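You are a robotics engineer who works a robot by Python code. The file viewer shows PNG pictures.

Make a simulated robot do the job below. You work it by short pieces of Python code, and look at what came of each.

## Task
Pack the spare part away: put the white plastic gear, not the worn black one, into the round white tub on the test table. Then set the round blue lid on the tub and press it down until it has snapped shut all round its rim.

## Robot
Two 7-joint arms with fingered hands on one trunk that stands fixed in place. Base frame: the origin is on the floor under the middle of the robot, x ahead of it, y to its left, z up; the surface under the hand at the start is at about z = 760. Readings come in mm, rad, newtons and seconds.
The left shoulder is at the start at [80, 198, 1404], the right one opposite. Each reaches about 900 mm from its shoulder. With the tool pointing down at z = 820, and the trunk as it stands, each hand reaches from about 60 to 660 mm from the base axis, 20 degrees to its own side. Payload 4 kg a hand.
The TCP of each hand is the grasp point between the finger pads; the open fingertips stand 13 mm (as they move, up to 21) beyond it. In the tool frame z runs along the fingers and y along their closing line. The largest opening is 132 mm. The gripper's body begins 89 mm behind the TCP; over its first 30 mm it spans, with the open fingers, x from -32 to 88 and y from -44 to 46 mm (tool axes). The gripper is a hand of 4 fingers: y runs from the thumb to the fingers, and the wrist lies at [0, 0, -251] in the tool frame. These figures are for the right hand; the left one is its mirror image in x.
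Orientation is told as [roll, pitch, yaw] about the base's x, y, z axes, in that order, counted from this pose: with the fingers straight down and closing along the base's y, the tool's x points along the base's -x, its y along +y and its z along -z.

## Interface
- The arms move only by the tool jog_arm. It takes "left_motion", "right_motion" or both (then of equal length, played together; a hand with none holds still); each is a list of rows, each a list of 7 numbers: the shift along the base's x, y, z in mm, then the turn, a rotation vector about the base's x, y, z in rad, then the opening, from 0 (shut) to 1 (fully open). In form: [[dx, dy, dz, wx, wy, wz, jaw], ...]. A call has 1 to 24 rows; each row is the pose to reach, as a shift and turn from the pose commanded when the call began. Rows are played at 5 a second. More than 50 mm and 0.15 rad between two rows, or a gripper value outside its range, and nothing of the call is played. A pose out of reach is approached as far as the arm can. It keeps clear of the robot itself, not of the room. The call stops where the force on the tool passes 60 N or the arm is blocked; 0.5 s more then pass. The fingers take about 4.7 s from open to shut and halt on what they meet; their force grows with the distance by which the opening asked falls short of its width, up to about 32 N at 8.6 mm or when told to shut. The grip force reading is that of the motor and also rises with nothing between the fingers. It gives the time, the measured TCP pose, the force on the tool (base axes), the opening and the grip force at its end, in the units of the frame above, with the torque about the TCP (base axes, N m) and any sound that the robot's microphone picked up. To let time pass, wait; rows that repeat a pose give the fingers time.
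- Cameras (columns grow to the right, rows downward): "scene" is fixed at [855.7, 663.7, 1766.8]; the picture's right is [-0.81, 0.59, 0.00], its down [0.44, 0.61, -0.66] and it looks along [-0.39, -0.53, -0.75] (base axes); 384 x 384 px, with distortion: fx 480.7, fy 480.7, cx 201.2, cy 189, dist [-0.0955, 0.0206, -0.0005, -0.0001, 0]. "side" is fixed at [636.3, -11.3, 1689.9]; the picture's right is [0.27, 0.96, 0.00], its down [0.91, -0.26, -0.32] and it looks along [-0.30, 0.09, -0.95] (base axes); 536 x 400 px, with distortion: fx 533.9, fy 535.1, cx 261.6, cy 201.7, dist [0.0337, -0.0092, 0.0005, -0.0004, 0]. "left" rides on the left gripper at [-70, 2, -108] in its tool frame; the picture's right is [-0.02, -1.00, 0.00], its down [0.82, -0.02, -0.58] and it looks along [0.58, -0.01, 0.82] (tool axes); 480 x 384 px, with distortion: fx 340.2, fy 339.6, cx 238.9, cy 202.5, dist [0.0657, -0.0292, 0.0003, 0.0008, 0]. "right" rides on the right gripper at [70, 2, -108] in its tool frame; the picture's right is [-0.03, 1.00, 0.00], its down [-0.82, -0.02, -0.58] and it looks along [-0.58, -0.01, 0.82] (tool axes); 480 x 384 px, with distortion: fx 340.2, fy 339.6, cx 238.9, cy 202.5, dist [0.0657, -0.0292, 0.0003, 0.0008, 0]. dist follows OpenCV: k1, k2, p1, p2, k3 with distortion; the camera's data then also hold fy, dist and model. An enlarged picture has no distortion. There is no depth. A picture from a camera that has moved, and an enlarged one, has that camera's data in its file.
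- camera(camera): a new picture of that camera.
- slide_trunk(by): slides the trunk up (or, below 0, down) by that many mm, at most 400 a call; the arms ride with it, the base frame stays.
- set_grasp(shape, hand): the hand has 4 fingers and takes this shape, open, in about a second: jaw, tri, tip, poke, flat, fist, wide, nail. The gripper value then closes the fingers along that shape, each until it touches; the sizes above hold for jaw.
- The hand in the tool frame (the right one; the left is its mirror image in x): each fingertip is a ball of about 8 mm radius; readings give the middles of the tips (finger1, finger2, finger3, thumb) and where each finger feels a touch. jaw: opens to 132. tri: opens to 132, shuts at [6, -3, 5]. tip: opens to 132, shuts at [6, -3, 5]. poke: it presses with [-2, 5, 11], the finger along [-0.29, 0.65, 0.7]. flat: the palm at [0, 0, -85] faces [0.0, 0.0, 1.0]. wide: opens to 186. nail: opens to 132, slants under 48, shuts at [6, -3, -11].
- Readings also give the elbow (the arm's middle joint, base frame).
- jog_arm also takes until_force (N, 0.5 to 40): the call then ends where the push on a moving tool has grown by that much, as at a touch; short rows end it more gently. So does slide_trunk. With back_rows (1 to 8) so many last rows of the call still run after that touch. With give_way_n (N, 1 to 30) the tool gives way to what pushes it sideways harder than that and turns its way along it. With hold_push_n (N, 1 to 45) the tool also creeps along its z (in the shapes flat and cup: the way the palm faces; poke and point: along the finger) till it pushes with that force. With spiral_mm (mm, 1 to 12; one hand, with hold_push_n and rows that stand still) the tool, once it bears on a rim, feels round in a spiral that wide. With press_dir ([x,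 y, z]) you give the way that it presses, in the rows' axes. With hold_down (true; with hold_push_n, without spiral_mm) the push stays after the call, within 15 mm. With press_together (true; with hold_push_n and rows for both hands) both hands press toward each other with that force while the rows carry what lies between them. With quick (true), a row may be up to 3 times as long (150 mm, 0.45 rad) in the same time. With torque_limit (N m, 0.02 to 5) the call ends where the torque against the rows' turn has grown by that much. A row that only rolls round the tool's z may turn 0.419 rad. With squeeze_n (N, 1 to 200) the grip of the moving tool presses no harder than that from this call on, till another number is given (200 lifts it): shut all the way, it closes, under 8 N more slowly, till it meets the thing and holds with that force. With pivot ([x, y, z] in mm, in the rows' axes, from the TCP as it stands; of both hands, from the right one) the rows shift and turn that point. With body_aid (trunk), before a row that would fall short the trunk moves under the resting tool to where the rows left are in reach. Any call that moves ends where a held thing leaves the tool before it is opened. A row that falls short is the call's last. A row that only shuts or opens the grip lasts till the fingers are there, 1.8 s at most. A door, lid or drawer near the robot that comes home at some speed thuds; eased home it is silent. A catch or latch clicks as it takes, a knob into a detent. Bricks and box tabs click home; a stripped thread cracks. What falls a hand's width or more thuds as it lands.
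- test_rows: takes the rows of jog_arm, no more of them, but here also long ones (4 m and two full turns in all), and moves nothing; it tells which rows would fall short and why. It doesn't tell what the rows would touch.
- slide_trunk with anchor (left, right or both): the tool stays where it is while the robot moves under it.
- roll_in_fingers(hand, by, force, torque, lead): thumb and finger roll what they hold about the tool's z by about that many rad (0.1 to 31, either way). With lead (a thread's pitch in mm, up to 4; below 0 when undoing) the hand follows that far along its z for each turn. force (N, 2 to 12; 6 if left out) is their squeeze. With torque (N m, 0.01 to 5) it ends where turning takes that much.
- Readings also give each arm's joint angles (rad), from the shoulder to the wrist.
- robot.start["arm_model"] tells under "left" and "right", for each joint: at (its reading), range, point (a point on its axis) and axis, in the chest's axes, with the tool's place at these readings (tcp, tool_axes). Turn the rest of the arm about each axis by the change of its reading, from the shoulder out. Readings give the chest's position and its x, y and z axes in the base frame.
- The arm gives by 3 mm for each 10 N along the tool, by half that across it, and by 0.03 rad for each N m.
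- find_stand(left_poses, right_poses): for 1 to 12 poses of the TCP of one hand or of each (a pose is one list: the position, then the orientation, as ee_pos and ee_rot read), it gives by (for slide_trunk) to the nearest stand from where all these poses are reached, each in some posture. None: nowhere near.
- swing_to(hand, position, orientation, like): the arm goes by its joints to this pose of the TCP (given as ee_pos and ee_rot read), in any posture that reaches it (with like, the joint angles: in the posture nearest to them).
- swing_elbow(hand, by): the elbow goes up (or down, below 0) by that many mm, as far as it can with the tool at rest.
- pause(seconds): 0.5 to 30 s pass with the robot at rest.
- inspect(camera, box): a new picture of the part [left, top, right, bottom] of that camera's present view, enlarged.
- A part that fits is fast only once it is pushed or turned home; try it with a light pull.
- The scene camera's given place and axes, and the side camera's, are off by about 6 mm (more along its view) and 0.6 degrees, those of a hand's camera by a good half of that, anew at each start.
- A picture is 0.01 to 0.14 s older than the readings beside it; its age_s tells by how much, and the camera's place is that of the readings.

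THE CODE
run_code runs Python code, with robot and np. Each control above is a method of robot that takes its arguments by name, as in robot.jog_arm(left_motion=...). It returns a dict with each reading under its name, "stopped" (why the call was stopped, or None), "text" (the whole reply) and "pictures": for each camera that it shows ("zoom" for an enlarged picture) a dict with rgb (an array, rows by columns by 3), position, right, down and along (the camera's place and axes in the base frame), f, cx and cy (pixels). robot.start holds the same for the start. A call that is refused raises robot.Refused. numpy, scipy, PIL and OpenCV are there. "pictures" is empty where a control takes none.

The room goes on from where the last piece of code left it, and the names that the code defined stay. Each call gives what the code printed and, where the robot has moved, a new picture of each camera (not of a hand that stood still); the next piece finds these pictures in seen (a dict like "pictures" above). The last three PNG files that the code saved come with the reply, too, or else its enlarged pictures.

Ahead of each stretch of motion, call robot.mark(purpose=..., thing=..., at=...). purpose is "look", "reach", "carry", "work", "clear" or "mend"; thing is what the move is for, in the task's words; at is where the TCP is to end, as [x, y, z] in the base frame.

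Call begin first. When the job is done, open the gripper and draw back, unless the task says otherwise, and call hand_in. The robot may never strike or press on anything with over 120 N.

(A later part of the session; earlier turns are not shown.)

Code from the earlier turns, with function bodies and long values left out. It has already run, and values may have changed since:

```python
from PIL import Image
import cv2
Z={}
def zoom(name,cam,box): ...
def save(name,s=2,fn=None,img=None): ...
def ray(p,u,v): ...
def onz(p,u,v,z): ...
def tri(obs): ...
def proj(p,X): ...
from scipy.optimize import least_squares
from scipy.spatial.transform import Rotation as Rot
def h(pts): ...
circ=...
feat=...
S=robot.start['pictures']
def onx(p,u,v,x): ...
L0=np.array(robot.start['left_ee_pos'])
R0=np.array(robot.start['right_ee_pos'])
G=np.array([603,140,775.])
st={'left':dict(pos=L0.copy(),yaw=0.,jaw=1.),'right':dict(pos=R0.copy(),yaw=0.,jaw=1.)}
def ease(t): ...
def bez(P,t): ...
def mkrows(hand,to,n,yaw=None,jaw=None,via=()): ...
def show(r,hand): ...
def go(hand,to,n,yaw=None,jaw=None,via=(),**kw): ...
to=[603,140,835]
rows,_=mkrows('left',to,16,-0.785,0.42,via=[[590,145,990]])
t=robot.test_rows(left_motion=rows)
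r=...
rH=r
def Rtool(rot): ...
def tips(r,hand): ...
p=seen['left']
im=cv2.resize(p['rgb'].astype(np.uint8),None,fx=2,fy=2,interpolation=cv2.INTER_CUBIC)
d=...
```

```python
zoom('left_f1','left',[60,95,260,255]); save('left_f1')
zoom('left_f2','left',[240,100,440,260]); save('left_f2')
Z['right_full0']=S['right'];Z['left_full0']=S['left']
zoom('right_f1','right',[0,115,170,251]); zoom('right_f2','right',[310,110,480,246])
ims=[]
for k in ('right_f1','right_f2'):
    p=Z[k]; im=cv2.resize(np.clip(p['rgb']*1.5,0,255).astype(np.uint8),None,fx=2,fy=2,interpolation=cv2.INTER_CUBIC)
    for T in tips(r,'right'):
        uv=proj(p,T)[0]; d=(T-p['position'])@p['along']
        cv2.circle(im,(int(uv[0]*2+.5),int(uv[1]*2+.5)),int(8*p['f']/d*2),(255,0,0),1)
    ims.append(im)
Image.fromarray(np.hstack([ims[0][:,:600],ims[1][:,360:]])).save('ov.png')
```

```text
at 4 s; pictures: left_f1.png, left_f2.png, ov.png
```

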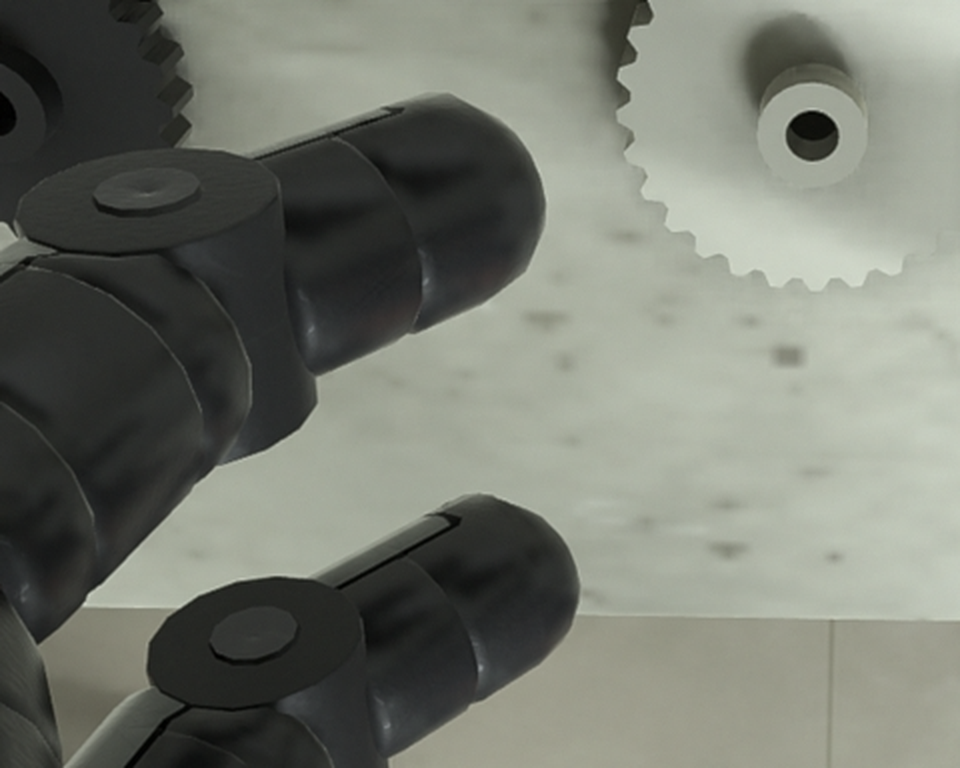

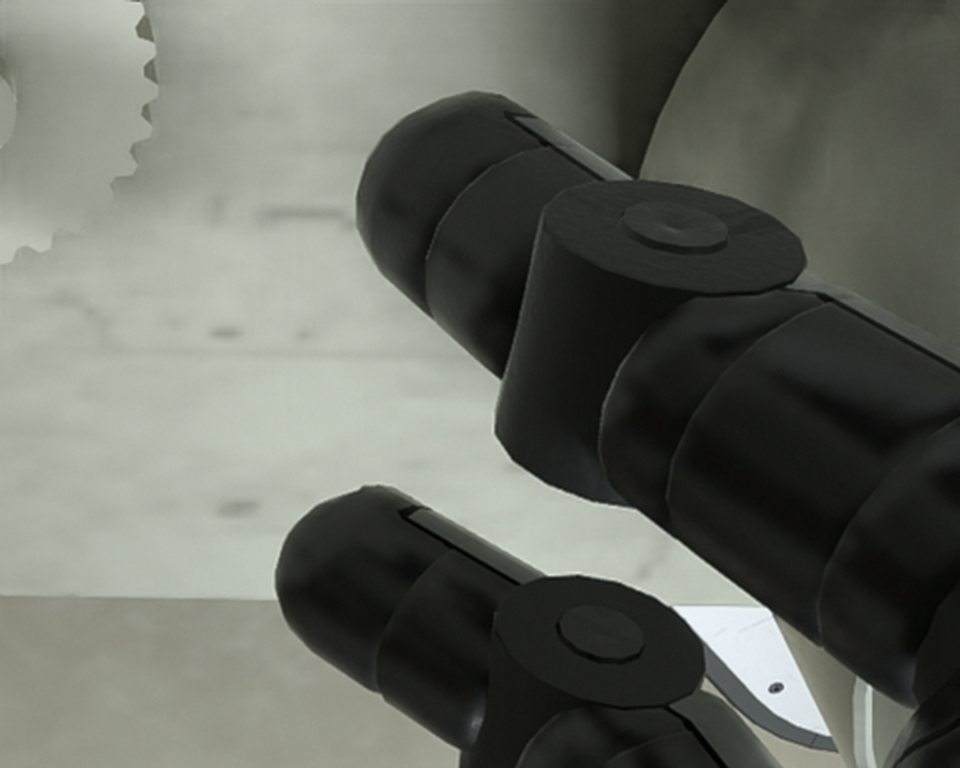

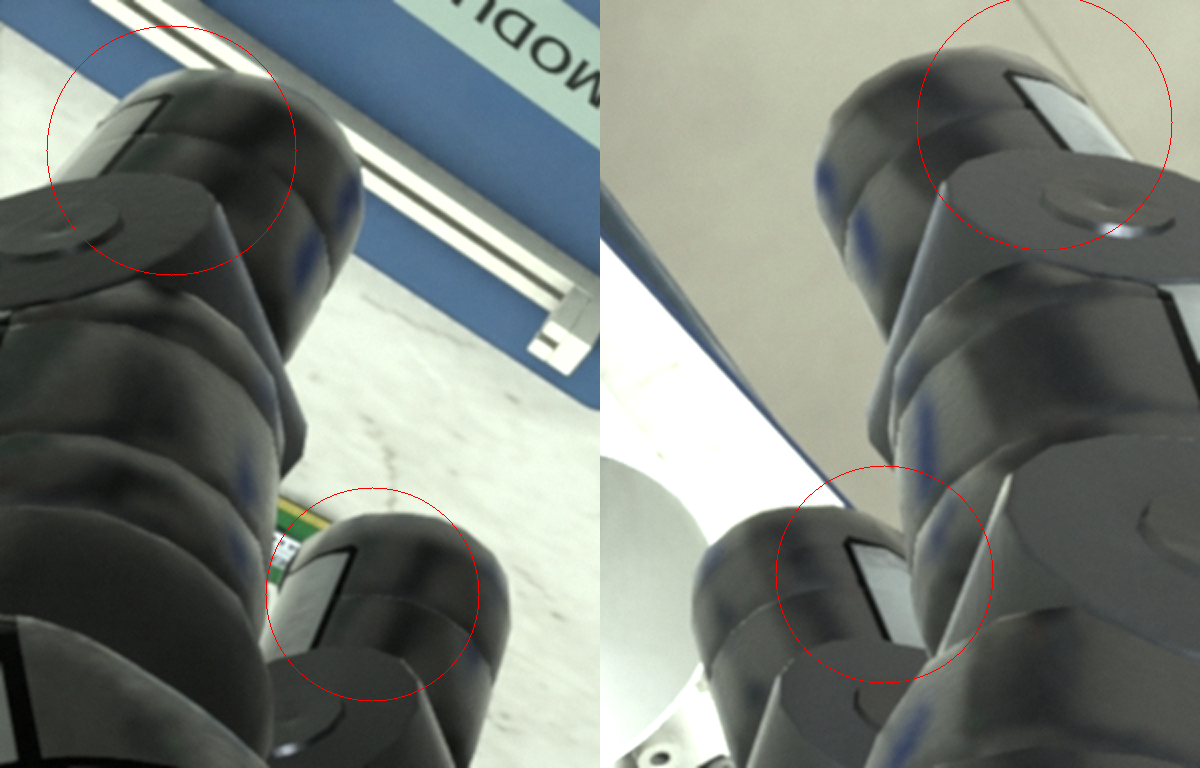

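```python
cams=['scene','side','left','right']
def camof(k): return k.split('_')[0]
def corr(p,c):
    B=np.stack([p['right'],p['down'],p['along']],1)
    B2=B@Rot.from_rotvec(c[3:]).as_matrix()
    q={a:b for a,b in p.items()}; q['position']=np.array(p['position'])+B@c[:3]; q['right'],q['down'],q['along']=B2.T
    return q
def tw(r,hand,t): return np.array(r[hand+'_ee_pos'])+Rtool(r[hand+'_ee_rot'])@np.array(t,float)
def hx(pts): return h([(a-240,b) for a,b in pts])
balls=[('left_f1',tw(rH,'left',[-18,34.0,5]),h([(447,94),(490,115),(525,150),(545,205),(530,268),(490,298)])),
('left_f1',tw(rH,'left',[18,34.0,5]),h([(485,493),(535,511),(565,545),(580,590),(565,638),(530,667)])),
('left_f2',tw(rH,'left',[-18,-34.0,5]),h([(475,91),(420,108),(375,152),(357,205),(368,250),(400,290)])),
('left_f2',tw(rH,'left',[18,-34.0,5]),h([(372,486),(325,503),(290,535),(276,578),(290,628),(320,657)])),
('right_f1',tw(rH,'right',[18,-74,5]),h([(200,68),(260,77),(320,108),(355,150),(363,200),(140,85)])),
('right_f1',tw(rH,'right',[-18,-74,5]),h([(410,513),(470,530),(500,565),(510,610),(350,524)])),
('right_f2',tw(rH,'right',[18,74,5]),hx([(970,46),(900,62),(840,108),(815,170),(820,215),(1040,63)])),
('right_f2',tw(rH,'right',[-18,74,5]),hx([(810,506),(740,522),(705,555),(692,600),(870,515)]))]
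feat['wh']['left_g']=h([(445,466)])[0]
feat['bh']['left_full1']=h([(112,233)])[0]
feat['D']['left_f1']=h([(789,355)])[0]
feat['E']['left_full1']=h([(601,96)])[0]
circ['gear']['left_g']=h([(441,124),(144,435),(749,434),(452,705),(224,612),(191,250),(690,245),(578,680),(713,557),(330,682)])
ontable=['A','B','C','D','E']
def BA(tabz=(760,3),verbose=True):
    fn=list(feat);cn=list(circ)
    x0=[np.zeros(24),[8.,760.]]
    for n in fn: x0.append(tri([(Z[k],*uv) for k,uv in feat[n].items()])[0])
    for n in cn: x0.append(c0[n])
    x0=np.concatenate(x0)
    def unpack(x):
        C={c:x[6*i:6*i+6]*np.array([1,1,1,.001,.001,.001]) for i,c in enumerate(cams)}
        F={n:x[26+3*i:29+3*i] for i,n in enumerate(fn)}; o=26+3*len(fn)
        Q={n:x[o+4*i:o+4*i+4] for i,n in enumerate(cn)}
        return C,x[24],x[25],F,Q
    used=set(k for d in feat.values() for k in d)|set(k for d in circ.values() for k in d)|set(b[0] for b in balls)
    def res(x):
        C,rb,tz,F,Q=unpack(x); P={k:corr(Z[k],C[camof(k)]) for k in used}; out=[]
        for c in cams:
            s=np.array([4,4,7,.007,.007,.007])*(1 if c in('scene','side') else .6); out+=list(C[c]/s)
        out.append((rb-8)/.5); out.append((tz-tabz[0])/tabz[1])
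        for n in fn:
            for k,uv in feat[n].items():
                o,d=ray(P[k],*uv); e=F[n]-o; e=e-d*(e@d); out+=list(e/.4)
            if n in ontable: out.append((F[n][2]-tz)/.2)
        out.append((Q['tbot'][2]-tz)/.5)
        for n in cn:
            q=Q[n]
            for k,pts in circ[n].items():
                for u,v in pts:
                    X=onz(P[k],u,v,q[2]); out.append((np.hypot(*(X-q[:3])[:2])-q[3])/(.5*max(1,np.sqrt(len(pts)/10))))
        for k,c,pts in balls:
            for u,v in pts:
                o,d=ray(P[k],u,v); e=c-o; out.append((np.linalg.norm(e-d*(e@d))-rb)/.6)
        return np.array(out)
    s=least_squares(res,x0); C,rb,tz,F,Q=unpack(s.x)
    sd=np.sqrt(np.diag(np.linalg.inv(s.jac.T@s.jac))); _,_,tzs,Fs,Qs=unpack(sd)
    if verbose:
        print('rms',np.std(s.fun),'max',np.abs(s.fun).max(),'rb',rb,'table',tz,tzs)
        for c in cams: print(c,C[c][:3].round(1),np.degrees(C[c][3:]).round(2))
        for n in fn: print(n,F[n].round(1),Fs[n].round(1))
        for n in cn: print(n,Q[n].round(1),Qs[n].round(1))
    return C,F,Q,tz
c0={'rim':[505,55,845,53.5],'lid':[428,-64,773,56.5],'gear':[604,141,767,22.3],'tbot':[505,55,760,45]}
C,F,Q,tz=BA()
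# finger joints in the tool frame
Rt=Rtool(rH['left_ee_rot']);E=np.array(rH['left_ee_pos'])
def ontoolx(k,u,v,x):
    o,d=ray(corr(Z[k],C['left']),u,v); o=Rt.T@(o-E); d=Rt.T@d; return o+d*(x-o[0])/d[0]
print('dip',ontoolx('left_f1',74,94,-27.5),ontoolx('left_f1',127,316,8.5),ontoolx('left_f2',337,113,-27.5),ontoolx('left_f2',300,316,8.5))
print('pip',ontoolx('left_full1',6,190,-28.5))
```

```text
rms 0.5226052853044887 max 2.1466135031151063 rb 8.758091393903877 table 759.2330789959808 1.0440463644478772
scene [-1.2  1.   5.8] [-0.27  0.02  0.07]
side [-0.6  1.6 -4.4] [-0.28  0.2   0.07]
left [-0.5  2.2 -2.4] [-0.08  0.16 -0.18]
right [ 0.7 -2.9 -7.1] [-0.12  0.18 -0.07]
wh [607.3 142.6 772.9] [0.5 0.5 1.2]
bh [671.1 206.5 771.2] [0.5 0.7 1.1]
A [463.3   9.6 759.2] [0.6 0.5 1.1]
B [468.9   6.2 759.2] [0.6 0.5 1.1]
C [453.7   0.9 759.2] [0.6 0.5 1.1]
D [583.9 169.9 759.2] [0.5 0.5 1. ]
E [607.4  94.2 759.2] [0.5 0.5 1.1]
rim [508.4  57.6 839.2  54. ] [0.5 0.4 0.9 0.1]
lid [430.7 -62.5 767.7  57.9] [0.6 0.5 1.1 0.1]
gear [607.3 142.9 766.7  22.3] [0.5 0.5 1.1 0.1]
tbot [508.7  57.4 759.7  48.2] [0.5 0.5 1.1 0.2]
dip [-27.5         45.92067024 -13.24786879] [  8.5         45.89736195 -13.13022362] [-27.5        -39.77921412 -16.93915276] [  8.5        -45.06247836 -12.88736889]
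pip [-28.5         52.34714675 -45.66827245]
at 4 s; pictures: none, as the robot has not moved
```

```python
robot.mark(purpose='reach',thing='white plastic gear',at=[607.5,142.8,773])
r=go('left',[607.6,142.8,777],6,via=[[607.6,142.8,815]])
r=go('left',[607.6,142.8,770],6,until_force=2.5)
```

```text
stopped: None
   time_s: 6.2
   left_ee_pos: [606.8, 140.9, 776.5]
   left_ee_rot: [0.003, -0.002, -0.786]
   left_force: [-0.2, 0.4, -0.2]
   left_torque: [0.05, -0.01, 0.0]
   left_gripper_width: 55.2
   left_grip_force: 0.1
   left_shape: jaw
   left_fingertips: [[-18.3, 34.5, 5.7], [18.8, 34.9, 5.2], [18.6, -35.1, 5.9], [-18.6, -35.1, 4.8]]
   left_joint angles: [-0.105, 0.935, -0.113, 0.209, 2.812, 1.204, -2.583]
   left_elbow: [361.8, 169.1, 1218.8]
   left joints allow a turn about the tool's z of: [0.0, 0.0]
   trunk travel left (down, up): [-814.0, 26.0]
   chest position: [2.3, -0.7, 1402.9]
stopped: None
   time_s: 7.2
   left_ee_pos: [606.8, 141.3, 776.3]
   left_ee_rot: [0.003, -0.004, -0.786]
   left_force: [-0.1, -0.3, -0.8]
   left_torque: [0.02, 0.03, 0.01]
   left_gripper_width: 55.2
   left_grip_force: 0.0
   left_shape: jaw
   left_fingertips: [[-18.3, 34.5, 5.7], [18.8, 34.9, 5.2], [18.6, -35.1, 5.9], [-18.6, -35.1, 4.8]]
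   left_joint angles: [-0.105, 0.894, -0.098, 0.272, 2.796, 1.246, -2.597]
   left_elbow: [355.9, 167.1, 1206.6]
   left hand out of reach, approached as far as the arm can: row 2 (row 2: the arm is stretched; short by 3.0 mm and 0.0 rad)
   left joints allow a turn about the tool's z of: [0.349, -5.585]
   trunk travel left (down, up): [-813.0, 27.0]
   chest position: [2.1, -0.5, 1403.3]
at 7 s; pictures: scene, left, side
```

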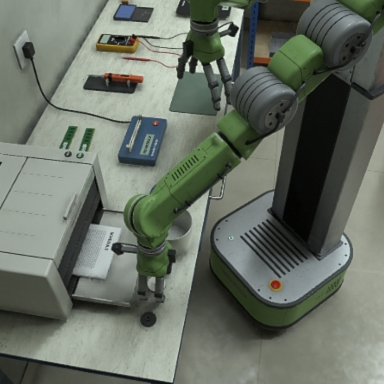

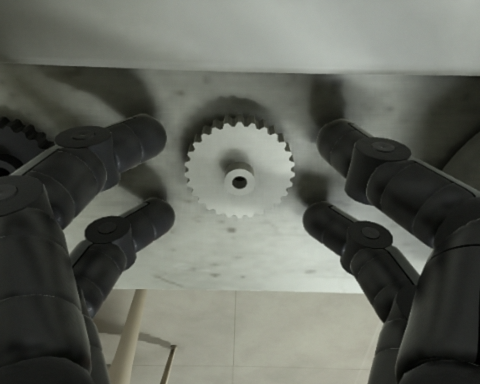

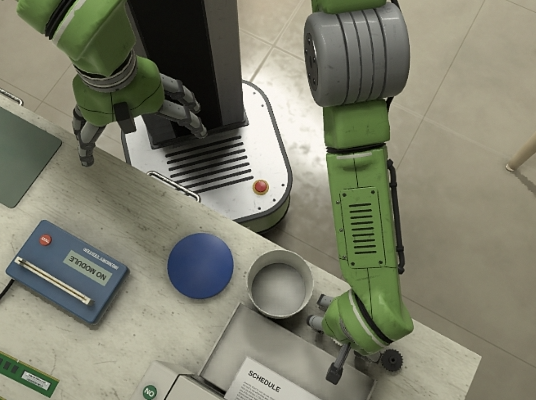

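```python
rG=r; Z['left_full2']=seen['left']
zoom('left_g2','left',[165,105,315,225]); save('left_g2')
p=corr(seen['left'],C['left']); print(onz(p,240,182.5,772.9),onz(p,240,169,766.7))
```

```text
[605.68656166 142.35663777 772.9       ] [607.54781423 140.61921124 766.7       ]
at 7 s; pictures: left_g2.png
```

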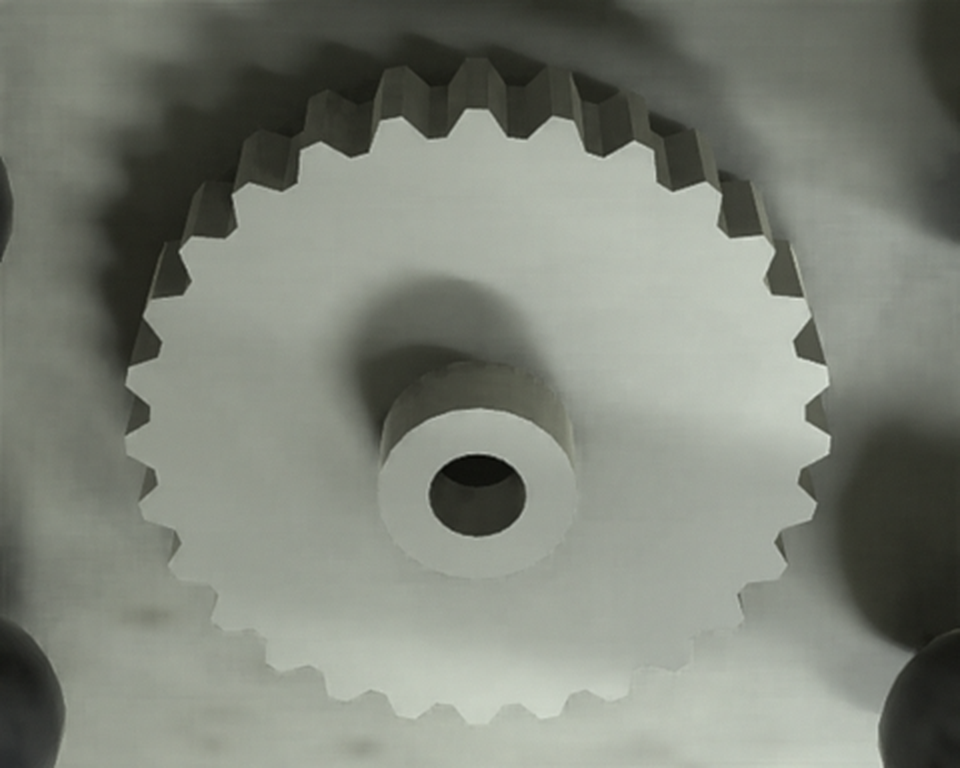

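```python
feat['wh']['left_g2']=h([(477.5,495)])[0]
circ['gear']['left_g2']=h([(477,109),(125,443),(831,444),(480,724),(234,190),(718,190),(213,625),(745,622),(335,698),(625,697)])
C,F,Q,tz=BA()
r=robot.slide_trunk(by=-6,until_force=2.5); show(r,'left'); print(r['right_ee_pos'])
```

```text
rms 0.5780985949360979 max 2.4015844062604934 rb 8.797739153757664 table 760.1753843411406 0.977544133195531
scene [-1.3  0.6  8.4] [-0.26  0.03  0.08]
side [-0.5  1.6 -2.9] [-0.27  0.18  0.08]
left [-1.5  1.5 -2. ] [-0.35  0.58  0.02]
right [ 0.7 -3.  -7.1] [-0.16  0.18 -0.06]
wh [606.8 142.1 774. ] [0.5 0.5 1. ]
bh [670.3 205.7 771.7] [0.5 0.6 1.1]
A [463.    9.5 760.2] [0.6 0.5 1. ]
B [468.6   6.  760.2] [0.6 0.5 1. ]
C [4.534e+02 7.000e-01 7.602e+02] [0.6 0.5 1. ]
D [583.4 169.3 760.2] [0.5 0.5 1. ]
E [606.8  94.  760.1] [0.5 0.5 1. ]
rim [508.1  57.3 840.   53.8] [0.5 0.4 0.8 0.1]
lid [430.5 -62.6 768.6  57.8] [0.6 0.5 1.1 0.1]
gear [606.6 142.3 767.9  22.1] [0.5 0.4 1.  0.1]
tbot [508.3  57.1 760.7  48.1] [0.5 0.4 1.  0.2]
stopped: the force on the tool changed by as much as was asked; the commanded pose is now the measured one
   time_s: 8.2
   left_ee_pos: [607.4, 142.2, 775.5]
   left_ee_rot: [0.002, -0.002, -0.786]
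   left_force: [-0.4, -0.5, 1.6]
   left_torque: [-0.01, 0.1, 0.0]
   left_gripper_width: 55.4
   left_grip_force: 0.0
   left_shape: jaw
   left_fingertips: [[-18.3, 34.5, 5.7], [18.8, 34.9, 5.2], [18.5, -36.6, 4.9], [-18.6, -35.1, 4.8]]
   left_touch: [-, [20.3, 35.8, 14.1], [20.5, -36.1, 14.2], -]
   left_joint angles: [-0.105, 0.929, -0.159, 0.297, 2.796, 1.25, -2.597]
   left_elbow: [355.8, 169.2, 1206.0]
   trunk travel left (down, up): [-813.0, 27.0]
   chest position: [3.7, -0.3, 1402.4]
   stopped: the force on the tool changed by as much as was asked; the commanded pose is now the measured one
[307.7, -80.0, 1062.4]
at 8 s; pictures: scene, side
```

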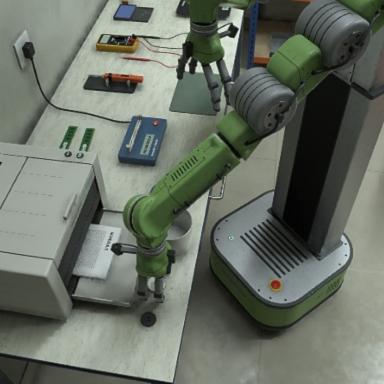

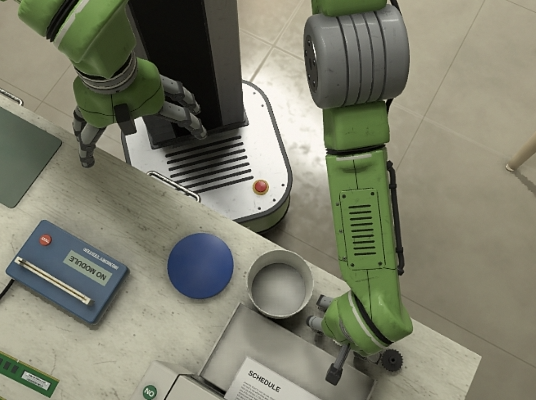

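```python
st['left']['pos']=np.array(r['left_ee_pos']); st['right']['pos']=np.array(r['right_ee_pos'])
r=robot.jog_arm(left_motion=[[0,0,0,0,0,0,0.0]],squeeze_n=10); st['left']['jaw']=0.; show(r,'left')
```

```text
stopped: None
   time_s: 10.0
   left_ee_pos: [607.1, 142.3, 775.7]
   left_ee_rot: [0.002, -0.002, -0.786]
   left_force: [-0.4, 0.7, 1.4]
   left_mean force: [0.04, 0.01, 1.42]
   left_torque: [-0.01, 0.0, 0.0]
   left_gripper_width: 25.7
   left_grip_force: 9.3
   left_shape: jaw
   left_fingertips: [[-18.7, 19.1, 4.7], [17.7, 19.0, 4.9], [17.8, -21.1, 5.1], [-19.0, -20.0, 4.9]]
   left_touch: [[-14.9, 14.6, 6.7], [15.7, 15.7, 7.1], [15.5, -17.2, 6.2], [-15.2, -15.9, 7.1]]
   left_joint angles: [-0.105, 0.922, -0.147, 0.291, 2.796, 1.248, -2.597]
   left_elbow: [355.8, 169.2, 1206.0]
   left joints allow a turn about the tool's z of: [0.349, -5.585]
   trunk travel left (down, up): [-813.0, 27.0]
   chest position: [1.5, -0.7, 1401.2]
at 10 s; pictures: scene, left, side
```

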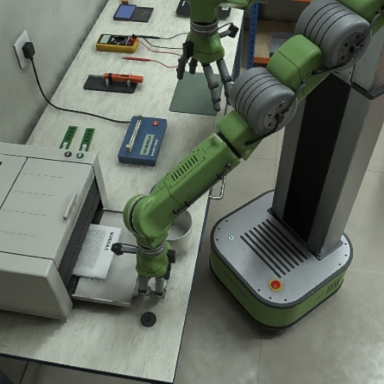

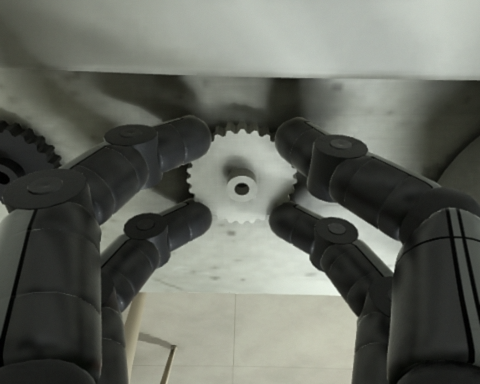

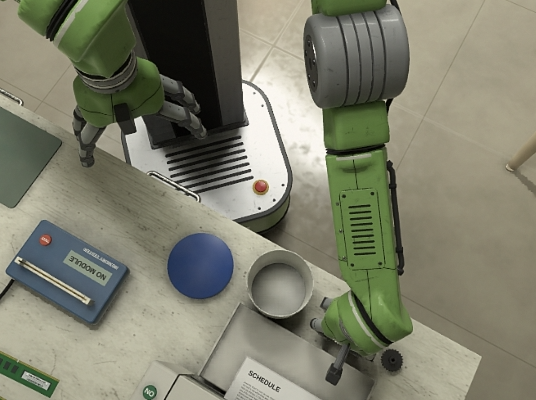

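```python
Z['left_full3']=seen['left']
Rt=Rtool(r['left_ee_rot']);E=np.array(r['left_ee_pos'])
print('dip',ontoolx('left_full3',130,132,-28),ontoolx('left_full3',145,223,8),ontoolx('left_full3',341,145,-28),ontoolx('left_full3',336,228,8))
print('pip',ontoolx('left_full3',43,186,-29))
to=[508.3,57.4,870]; via=[[607.3,142.2,850],[607.3,142.2,900],[530,76,900]]
rows,_=mkrows('left',to,14,via=via)
print(np.round(np.array(rows)[:,:3]+st['left']['pos']))
print(robot.test_rows(left_motion=rows)['text'])
robot.mark(purpose='carry',thing='white plastic gear',at=[508.3,57.4,825])
r=go('left',to,14,via=via)
```

```text
dip [-28.          32.68292586 -16.82197896] [  8.          33.6976872  -14.07981643] [-28.         -27.32620472 -21.94499315] [  8.         -34.72238559 -14.81112774]
pip [-29.          42.82913519 -47.65942147]
[[607. 142. 780.]
 [607. 142. 792.]
 [607. 142. 808.]
 [605. 140. 828.]
 [601. 137. 848.]
 [594. 130. 865.]
 [582. 120. 878.]
 [567. 107. 886.]
 [550.  93. 888.]
 [535.  80. 886.]
 [522.  69. 882.]
 [514.  62. 876.]
 [510.  59. 872.]
 [508.  57. 870.]]
every row is in reach
left fingertips at the last pose, as now bent (base frame): [[532.0, 58.0, 865.0], [507.0, 84.0, 865.0], [479.0, 55.0, 865.0], [506.0, 30.0, 865.0]]
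stopped: None
   time_s: 13.2
   left_ee_pos: [507.3, 56.9, 870.1]
   left_ee_rot: [0.003, -0.004, -0.786]
   left_force: [0.1, 0.0, 0.0]
   left_torque: [0.02, -0.03, 0.02]
   left_gripper_width: 24.0
   left_grip_force: 10.1
   left_shape: jaw
   left_fingertips: [[-18.5, 16.8, 3.9], [18.0, 15.9, 4.8], [17.8, -19.6, 3.9], [-18.2, -16.9, 3.6]]
   left_touch: [[-14.1, 14.9, 11.9], [13.6, 13.5, 12.6], [14.2, -18.4, 12.6], [-15.0, -17.7, 11.6]]
   left_joint angles: [-0.319, 0.157, 0.349, 1.216, 2.41, 2.122, -2.768]
   left_elbow: [215.8, 153.5, 1113.3]
   left joints allow a turn about the tool's z of: [0.349, -5.76]
   trunk travel left (down, up): [-813.0, 27.0]
   chest position: [2.3, -1.0, 1406.7]
at 13 s; pictures: scene, left, side
```

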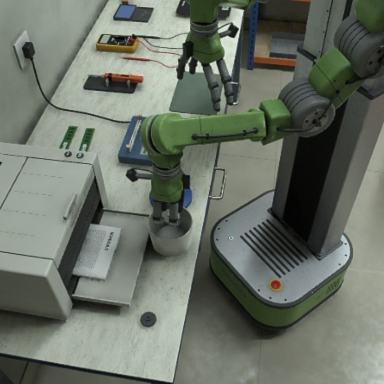

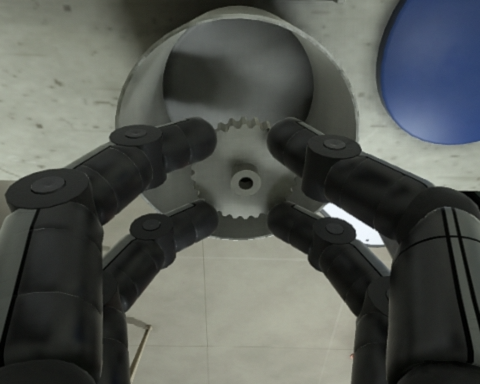

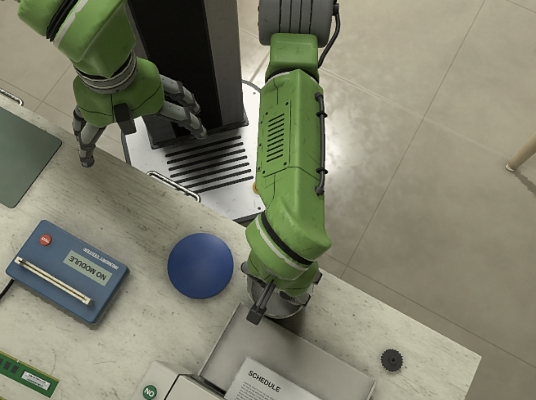

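```python
Z['left_full4']=seen['left']; rT=r
p=corr(seen['left'],C['left'])
pts=np.array([onz(p,u,v,841)[:2] for u,v in [(115,130),(358,130),(238,15),(238,240),(150,47),(330,52)]])
s=np.linalg.lstsq(np.c_[2*pts,np.ones(len(pts))],(pts**2).sum(1),rcond=None)[0]; print(s[:2],np.sqrt(s[2]+s[0]**2+s[1]**2))
c=np.clip(s[:2],[507,56],[510,59])
r=go('left',[c[0]+.5,c[1]+.3,817],10,via=[[c[0]+.5,c[1]+.3,850]],until_force=2.5)
```

```text
[506.37486868  58.4590597 ] 53.60332028304993
stopped: stopped in row 10 (left hand): the force on the tool changed by as much as was asked; the commanded pose now lies on the row's line, as far along as the tool got
   time_s: 16.2
   left_ee_pos: [505.6, 59.5, 822.0]
   left_ee_rot: [0.003, -0.004, -0.786]
   left_force: [0.6, -1.1, 2.1]
   left_torque: [0.03, -0.06, -0.04]
   left_gripper_width: 23.9
   left_grip_force: 10.1
   left_shape: jaw
   left_fingertips: [[-18.5, 16.8, 3.9], [18.0, 15.9, 4.8], [17.9, -20.1, 5.0], [-18.2, -16.9, 3.6]]
   left_touch: [[-14.0, 15.5, 12.3], [14.2, 14.5, 12.3], [13.8, -18.7, 12.9], [-14.4, -17.3, 12.5]]
   left_joint angles: [-0.316, 0.204, 0.246, 1.134, 2.519, 1.92, -2.662]
   left_elbow: [210.3, 153.5, 1106.4]
   left joints allow a turn about the tool's z of: [0.349, -5.585]
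   trunk travel left (down, up): [-816.0, 24.0]
   chest position: [2.0, -0.3, 1405.8]
   stopped in row 10 (left hand): the force on the tool changed by as much as was asked; the commanded pose now lies on the row's line, as far along as the tool got
at 16 s; pictures: scene, left, side
```

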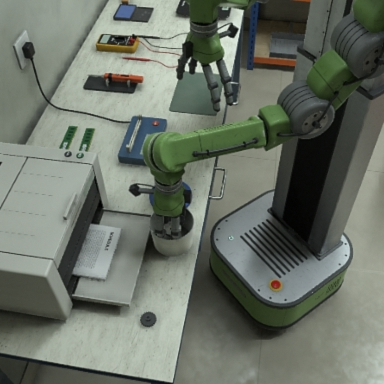

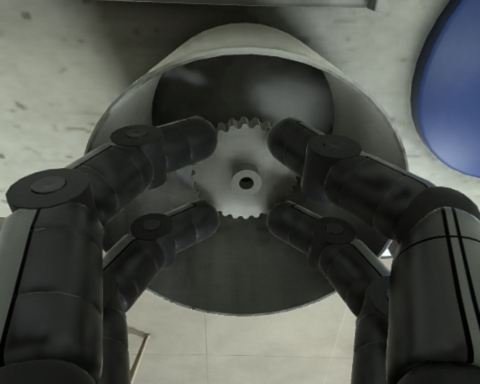

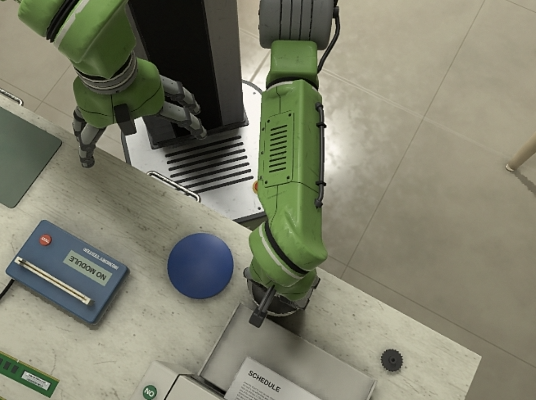

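```python
Z['left_full5']=seen['left']; rT2=r
robot.mark(purpose='clear',thing='white plastic gear',at=[507.5,58,830])
r=robot.jog_arm(left_motion=[[0.4,-0.5,4,0,0,0,0.245],[0.5,-0.7,8,0,0,0,0.245],[0.5,-0.7,8,0,0,0,0.245]]); show(r,'left')
st['left']['pos']=np.array(r['left_ee_pos']); st['left']['jaw']=0.245
```

```text
stopped: None
   time_s: 17.9
   left_ee_pos: [505.8, 58.9, 831.5]
   left_ee_rot: [0.003, -0.004, -0.786]
   left_force: [0.0, -0.4, 1.1]
   left_torque: [0.02, -0.02, 0.03]
   left_gripper_width: 32.1
   left_grip_force: 0.0
   left_shape: jaw
   left_fingertips: [[-18.7, 22.9, 5.0], [17.8, 23.7, 5.0], [18.6, -22.2, 4.3], [-18.2, -24.6, 5.5]]
   left_touch: [[-22.2, 45.0, -7.9], [21.3, 46.7, -8.1], [20.4, -46.6, -8.1], -]
   left_joint angles: [-0.314, 0.192, 0.269, 1.154, 2.499, 1.96, -2.683]
   left_elbow: [212.6, 155.8, 1108.5]
   left joints allow a turn about the tool's z of: [0.349, -5.585]
   trunk travel left (down, up): [-816.0, 24.0]
   chest position: [1.8, -0.2, 1406.7]
at 18 s; pictures: scene, left, side
```

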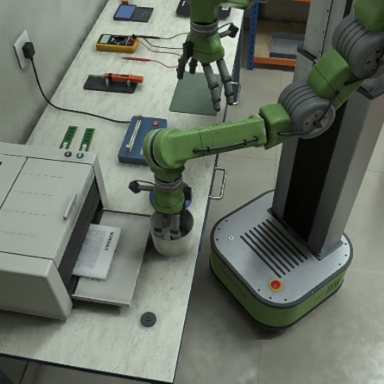

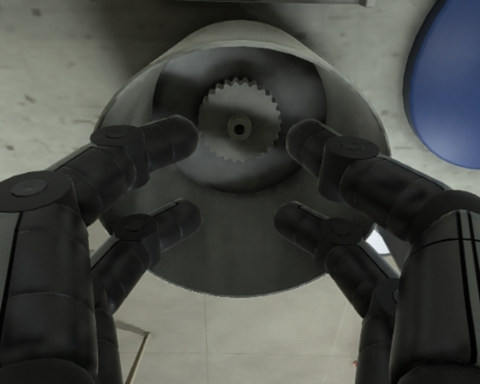

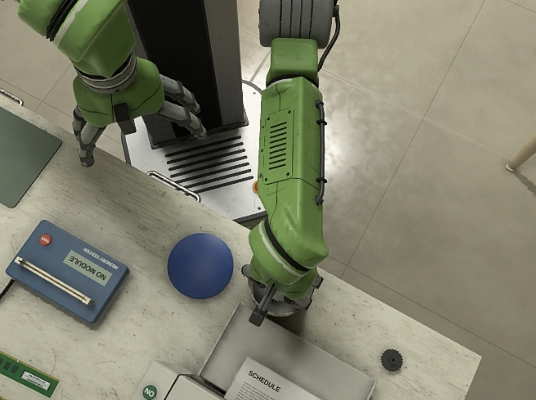

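```python
lto=[420,230,980]; rto=[430.5,-62.6,815]
lrows,ls=mkrows('left',lto,16,via=[[505.8,58.9,910],[505.8,58.9,960],[495,90,980]])
for i,row in enumerate(lrows): row[6]=0.245 if i<4 else 0.245+(0.7-0.245)*(i-3)/12
ls['jaw']=0.7
rrows,rs=mkrows('right',rto,16,yaw=0.3,via=[[425,-63,1000]])
t=robot.test_rows(left_motion=lrows,right_motion=rrows); print(t['text'])
if 'every row' in t['text']:
    robot.mark(purpose='reach',thing='round blue lid',at=[430.5,-62.6,776])
    r=robot.jog_arm(left_motion=lrows,right_motion=rrows); st['left']=ls; st['right']=rs
    print(r['text'])
```

```text
left hand would fall short: row 13, 14, 15, 16 (row 13: joint 3, 7 at its end (1 is at the shoulder); short by 18.0 mm and 0.0 rad; another posture of the arm reaches the last pose; with body_aid the robot looks for a place from which the rows are in reach)
left fingertips at the last pose, as now bent (base frame): [[450.0, 233.0, 975.0], [424.0, 259.0, 975.0], [391.0, 226.0, 975.0], [416.0, 200.0, 975.0]]
right fingertips at the last pose, as now bent (base frame): [[390.0, 3.0, 811.0], [425.0, 14.0, 811.0], [468.0, -128.0, 810.0], [434.0, -138.0, 810.0]]
at 18 s; pictures: scene, side
```

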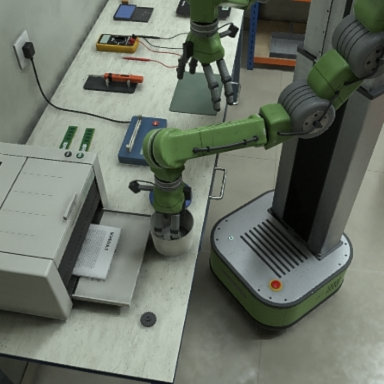

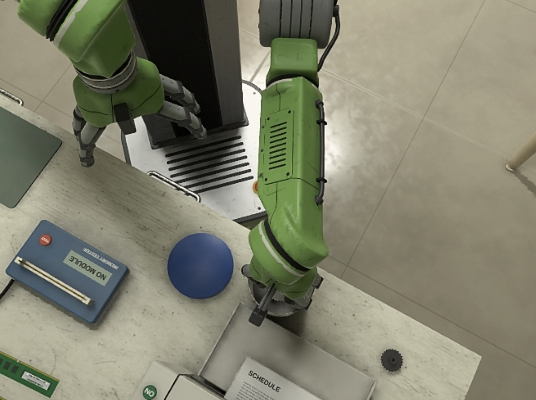

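```python
lto=[420,240,970]
lrows,ls=mkrows('left',lto,16,via=[[505.8,58.9,910],[505.8,58.9,950],[495,90,970]])
for i,row in enumerate(lrows):
    row[6]=0.245 if i<4 else 0.245+(0.7-0.245)*(i-3)/12
    row[5]=0. if i<4 else 0.9*ease((i-3)/12)
ls['jaw']=0.7; ls['yaw']=0.115
t=robot.test_rows(left_motion=lrows,right_motion=rrows); print(t['text'])
if 'every row' in t['text']:
    robot.mark(purpose='reach',thing='round blue lid',at=[430.5,-62.6,776])
    r=robot.jog_arm(left_motion=lrows,right_motion=rrows); st['left']=ls; st['right']=rs
    print(r['text'])
```

```text
every row is in reach
left fingertips at the last pose, as now bent (base frame): [[435.0, 265.0, 965.0], [400.0, 261.0, 965.0], [405.0, 214.0, 965.0], [441.0, 218.0, 965.0]]
right fingertips at the last pose, as now bent (base frame): [[390.0, 3.0, 811.0], [425.0, 14.0, 811.0], [468.0, -128.0, 810.0], [434.0, -138.0, 810.0]]
time_s: 22.7
left_ee_pos: [418.4, 238.9, 970.6]
left_ee_rot: [0.002, -0.002, 0.109]
left_force: [0.2, -0.1, -0.1]
left_torque: [-0.01, -0.05, 0.01]
left_gripper_width: 89.4
left_grip_force: 0.0
left_shape: jaw
left_fingertips: [[-17.9, 53.9, 4.7], [18.5, 54.1, 5.4], [18.2, -53.4, 4.9], [-18.0, -54.2, 5.3]]
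left_joint angles: [0.122, -0.363, 0.845, 1.555, 1.939, 2.758, -2.784]
left_elbow: [130.6, 203.3, 1116.8]
right_ee_pos: [429.0, -60.8, 813.8]
right_ee_rot: [0.002, 0.005, 0.292]
right_force: [0.6, 0.6, 0.0]
right_torque: [-0.01, 0.01, -0.02]
right_gripper_width: 131.8
right_grip_force: 0.1
right_shape: jaw
right_fingertips: [[18.1, 73.8, 4.6], [-17.5, 74.2, 5.1], [-18.3, -73.2, 5.2], [17.7, -74.8, 5.3]]
right_joint angles: [-0.368, -0.23, 0.7, 1.079, 2.543, 1.881, 1.044]
right_elbow: [146.5, -173.6, 1110.0]
left joints allow a turn about the tool's z of: [0.698, -5.76]
right joints allow a turn about the tool's z of: [1.92, -4.189]
trunk travel left (down, up): [-816.0, 24.0]
chest position: [1.2, 0.8, 1406.3]
chest axes: [[1.0, 0.0, -0.0016], [0.0, 1.0, -0.0004], [0.0016, 0.0004, 1.0]]
at 23 s; pictures: scene, right, left, side
```

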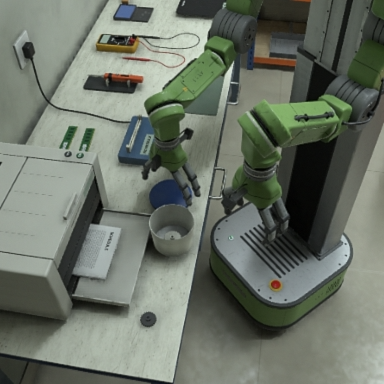

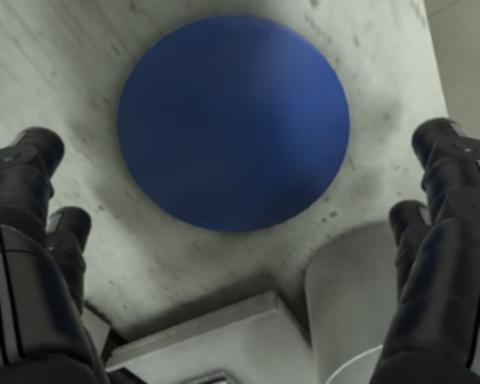

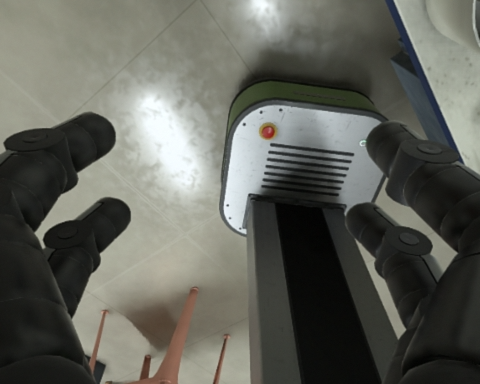

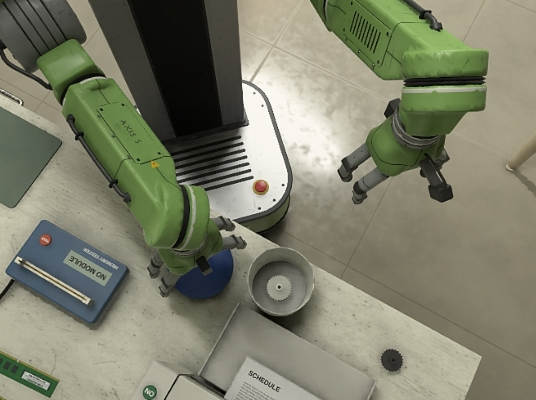

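```python
rL=r; Z['right_full1']=seen['right']
zoom('side_t2','side',[228,245,334,325]); save('side_t2')
zoom('scene_t2','scene',[138,198,202,262]); save('scene_t2')
zoom('right_l2','right',[85,2,385,242]); save('right_l2')
```

```text
at 23 s; pictures: side_t2.png, scene_t2.png, right_l2.png
```

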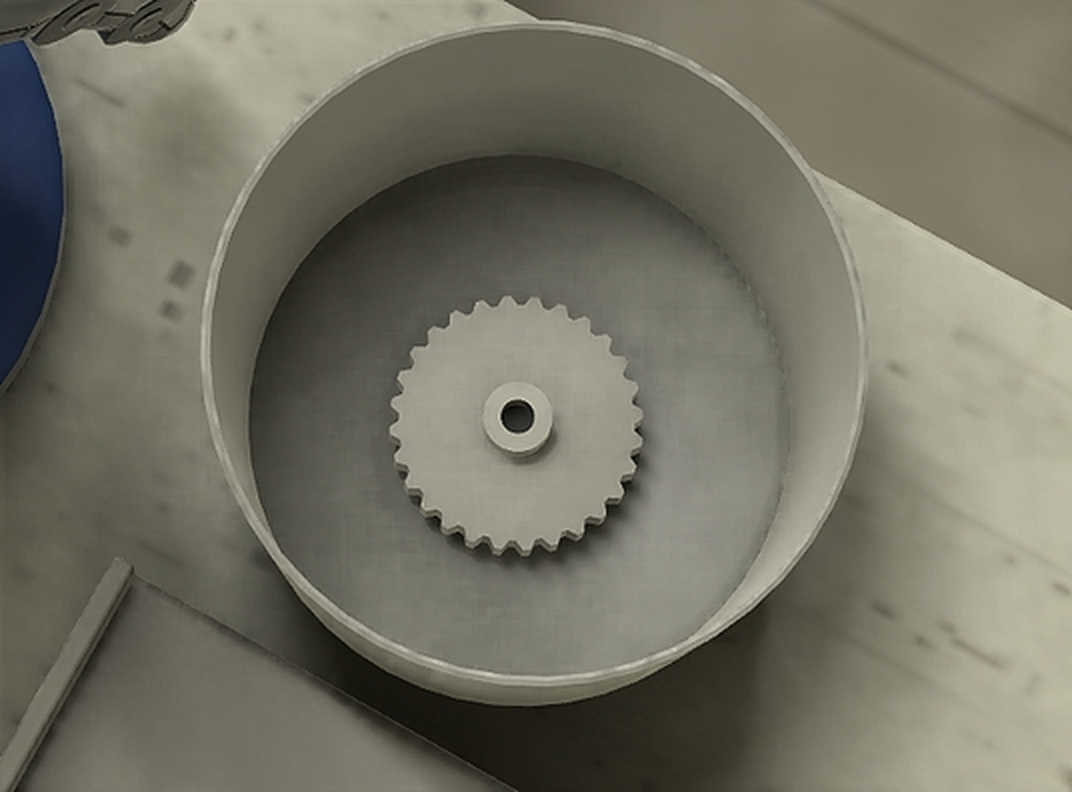

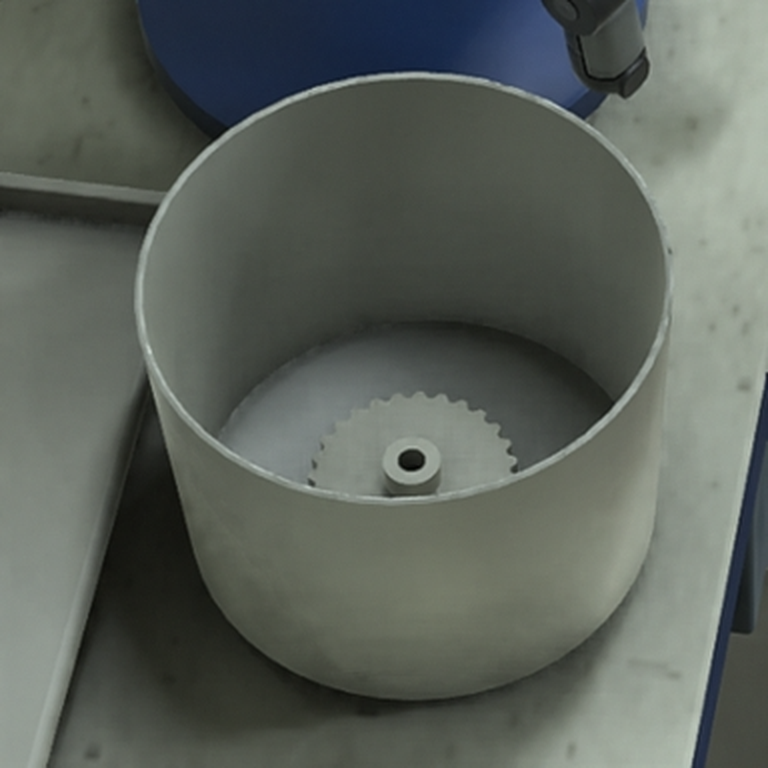

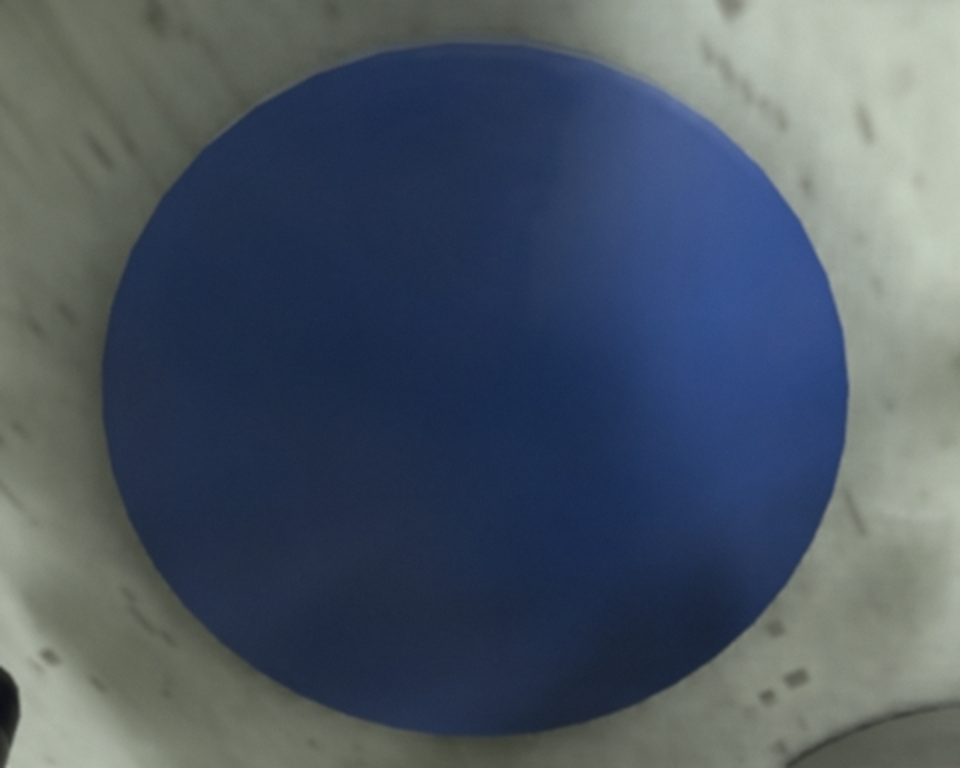

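```python
circ['rim2']={'side_t2':h([(540,20),(200,350),(869,350),(535,686),(270,152),(712,70),(730,622),(298,588)]),
 'scene_t2':h([(412,71),(134,295),(674,280),(400,503),(220,137),(595,126),(220,454),(620,412)])}
c0['rim2']=[505,59,840,54]
circ['lid']['right_l2']=h([(480,43),(102,385),(848,390),(470,736),(200,153),(760,167),(200,622),(755,622),(320,74),(620,710),(330,709)])
feat['A']['right_l2']=h([(797,679)])[0];feat['B']['right_l2']=h([(767,697)])[0];feat['C']['right_l2']=h([(775,628)])[0]
feat['A']['right_l']=h([(877,575)])[0]
feat['F']={'right_l2':h([(50,657)])[0],'right_l':h([(99,750)])[0]}; ontable.append('F')
C,F,Q,tz=BA(tabz=(760.7,.7))
def cfit(k,pts,z,r=None):
    p=corr(Z[k],C[camof(k)]); P=np.array([onz(p,u,v,z)[:2] for u,v in pts])
    s=least_squares(lambda q:np.hypot(*(P-q[:2]).T)-(q[2] if r is None else r),[*P.mean(0),55],loss='soft_l1',f_scale=.3); return s.x.round(2),np.std(s.fun).round(2)
for n in ('lid','rim2'):
    for k,pts in circ[n].items(): print(n,k,cfit(k,pts,Q[n][2]))
# lid height from the scene picture: top edge vs bottom edge
p=corr(Z['right_l'],C['right']); print(onz(p,232,43.3,Q['lid'][2]),onz(p,232,34,tz))
```

```text
rms 0.5793704187265666 max 2.59484406485963 rb 8.697917022700205 table 760.1950225064662 0.4368949223843735
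scene [0.2 0.1 9. ] [-0.28 -0.08  0.  ]
side [ 0.3  1.6 -3.4] [-0.3   0.07 -0.06]
left [-1.6  1.7 -2.5] [-0.27  0.62 -0.  ]
right [ 1.4 -3.1 -7.6] [-0.26  0.02 -0.17]
wh [607.  141.8 774.2] [0.3 0.3 0.6]
bh [670.4 205.5 772. ] [0.4 0.5 0.8]
A [463.6   8.7 760.2] [0.4 0.3 0.5]
B [469.2   5.1 760.2] [0.4 0.3 0.5]
C [ 4.540e+02 -1.000e-01  7.602e+02] [0.4 0.3 0.5]
D [583.6 169.  760.2] [0.4 0.4 0.5]
E [607.2  93.6 760.2] [0.4 0.4 0.5]
F [ 496.3 -128.7  760.2] [0.5 0.4 0.5]
rim [508.5  56.8 840.1  53.8] [0.3 0.3 0.5 0.1]
lid [431.2 -63.4 768.4  57.8] [0.3 0.3 0.5 0.1]
gear [606.9 142.  768.2  22.1] [0.3 0.3 0.7 0.1]
tbot [508.8  56.5 760.7  48.1] [0.3 0.3 0.6 0.2]
rim2 [505.3  58.9 840.2  53.9] [0.4 0.4 0.7 0.2]
lid right_l (array([431.21, -63.24,  57.87]), np.float64(0.16))
lid scene_l (array([431.05, -63.49,  57.73]), np.float64(0.38))
lid side_a (array([431.17, -63.57,  57.94]), np.float64(0.04))
lid right_l2 (array([431.28, -63.46,  57.68]), np.float64(0.09))
rim2 side_t2 (array([505.24,  58.91,  53.94]), np.float64(0.3))
rim2 scene_t2 (array([505.31,  58.94,  53.92]), np.float64(0.24))
[373.26935665 -63.11804375 768.40385304] [373.19490003 -62.85038665 760.19502251]
at 23 s; pictures: none, as the robot has not moved
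```

```python
st['right']['pos']=np.array(r['right_ee_pos'])
rows,_=mkrows('right',[431.0,-63.1,771],9,via=[[431.0,-63.1,795],[431.0,-63.1,778]])
print(robot.test_rows(right_motion=rows)['text'])
r=go('right',[431.0,-63.1,771],9,via=[[431.0,-63.1,795],[431.0,-63.1,778]],jaw=0.96,until_force=3)
```

```text
every row is in reach
right fingertips at the last pose, as now bent (base frame): [[392.0, 1.0, 768.0], [427.0, 11.0, 768.0], [470.0, -130.0, 768.0], [436.0, -141.0, 768.0]]
stopped: None
   time_s: 25.2
   right_ee_pos: [430.7, -63.4, 773.2]
   right_ee_rot: [0.002, 0.005, 0.294]
   right_force: [1.5, 0.6, -1.6]
   right_torque: [0.01, 0.01, 0.03]
   right_gripper_width: 126.4
   right_grip_force: 0.0
   right_shape: jaw
   right_fingertips: [[18.0, 70.4, 5.3], [-17.7, 71.3, 4.6], [-18.3, -70.9, 4.0], [18.9, -72.2, 5.1]]
   right_joint angles: [-0.361, -0.152, 0.583, 1.002, 2.616, 1.724, 1.11]
   right_elbow: [153.1, -167.2, 1101.3]
   right joints allow a turn about the tool's z of: [1.92, -4.189]
   trunk travel left (down, up): [-816.0, 24.0]
   chest position: [1.1, 0.8, 1406.3]
at 25 s; pictures: scene, right, side
```

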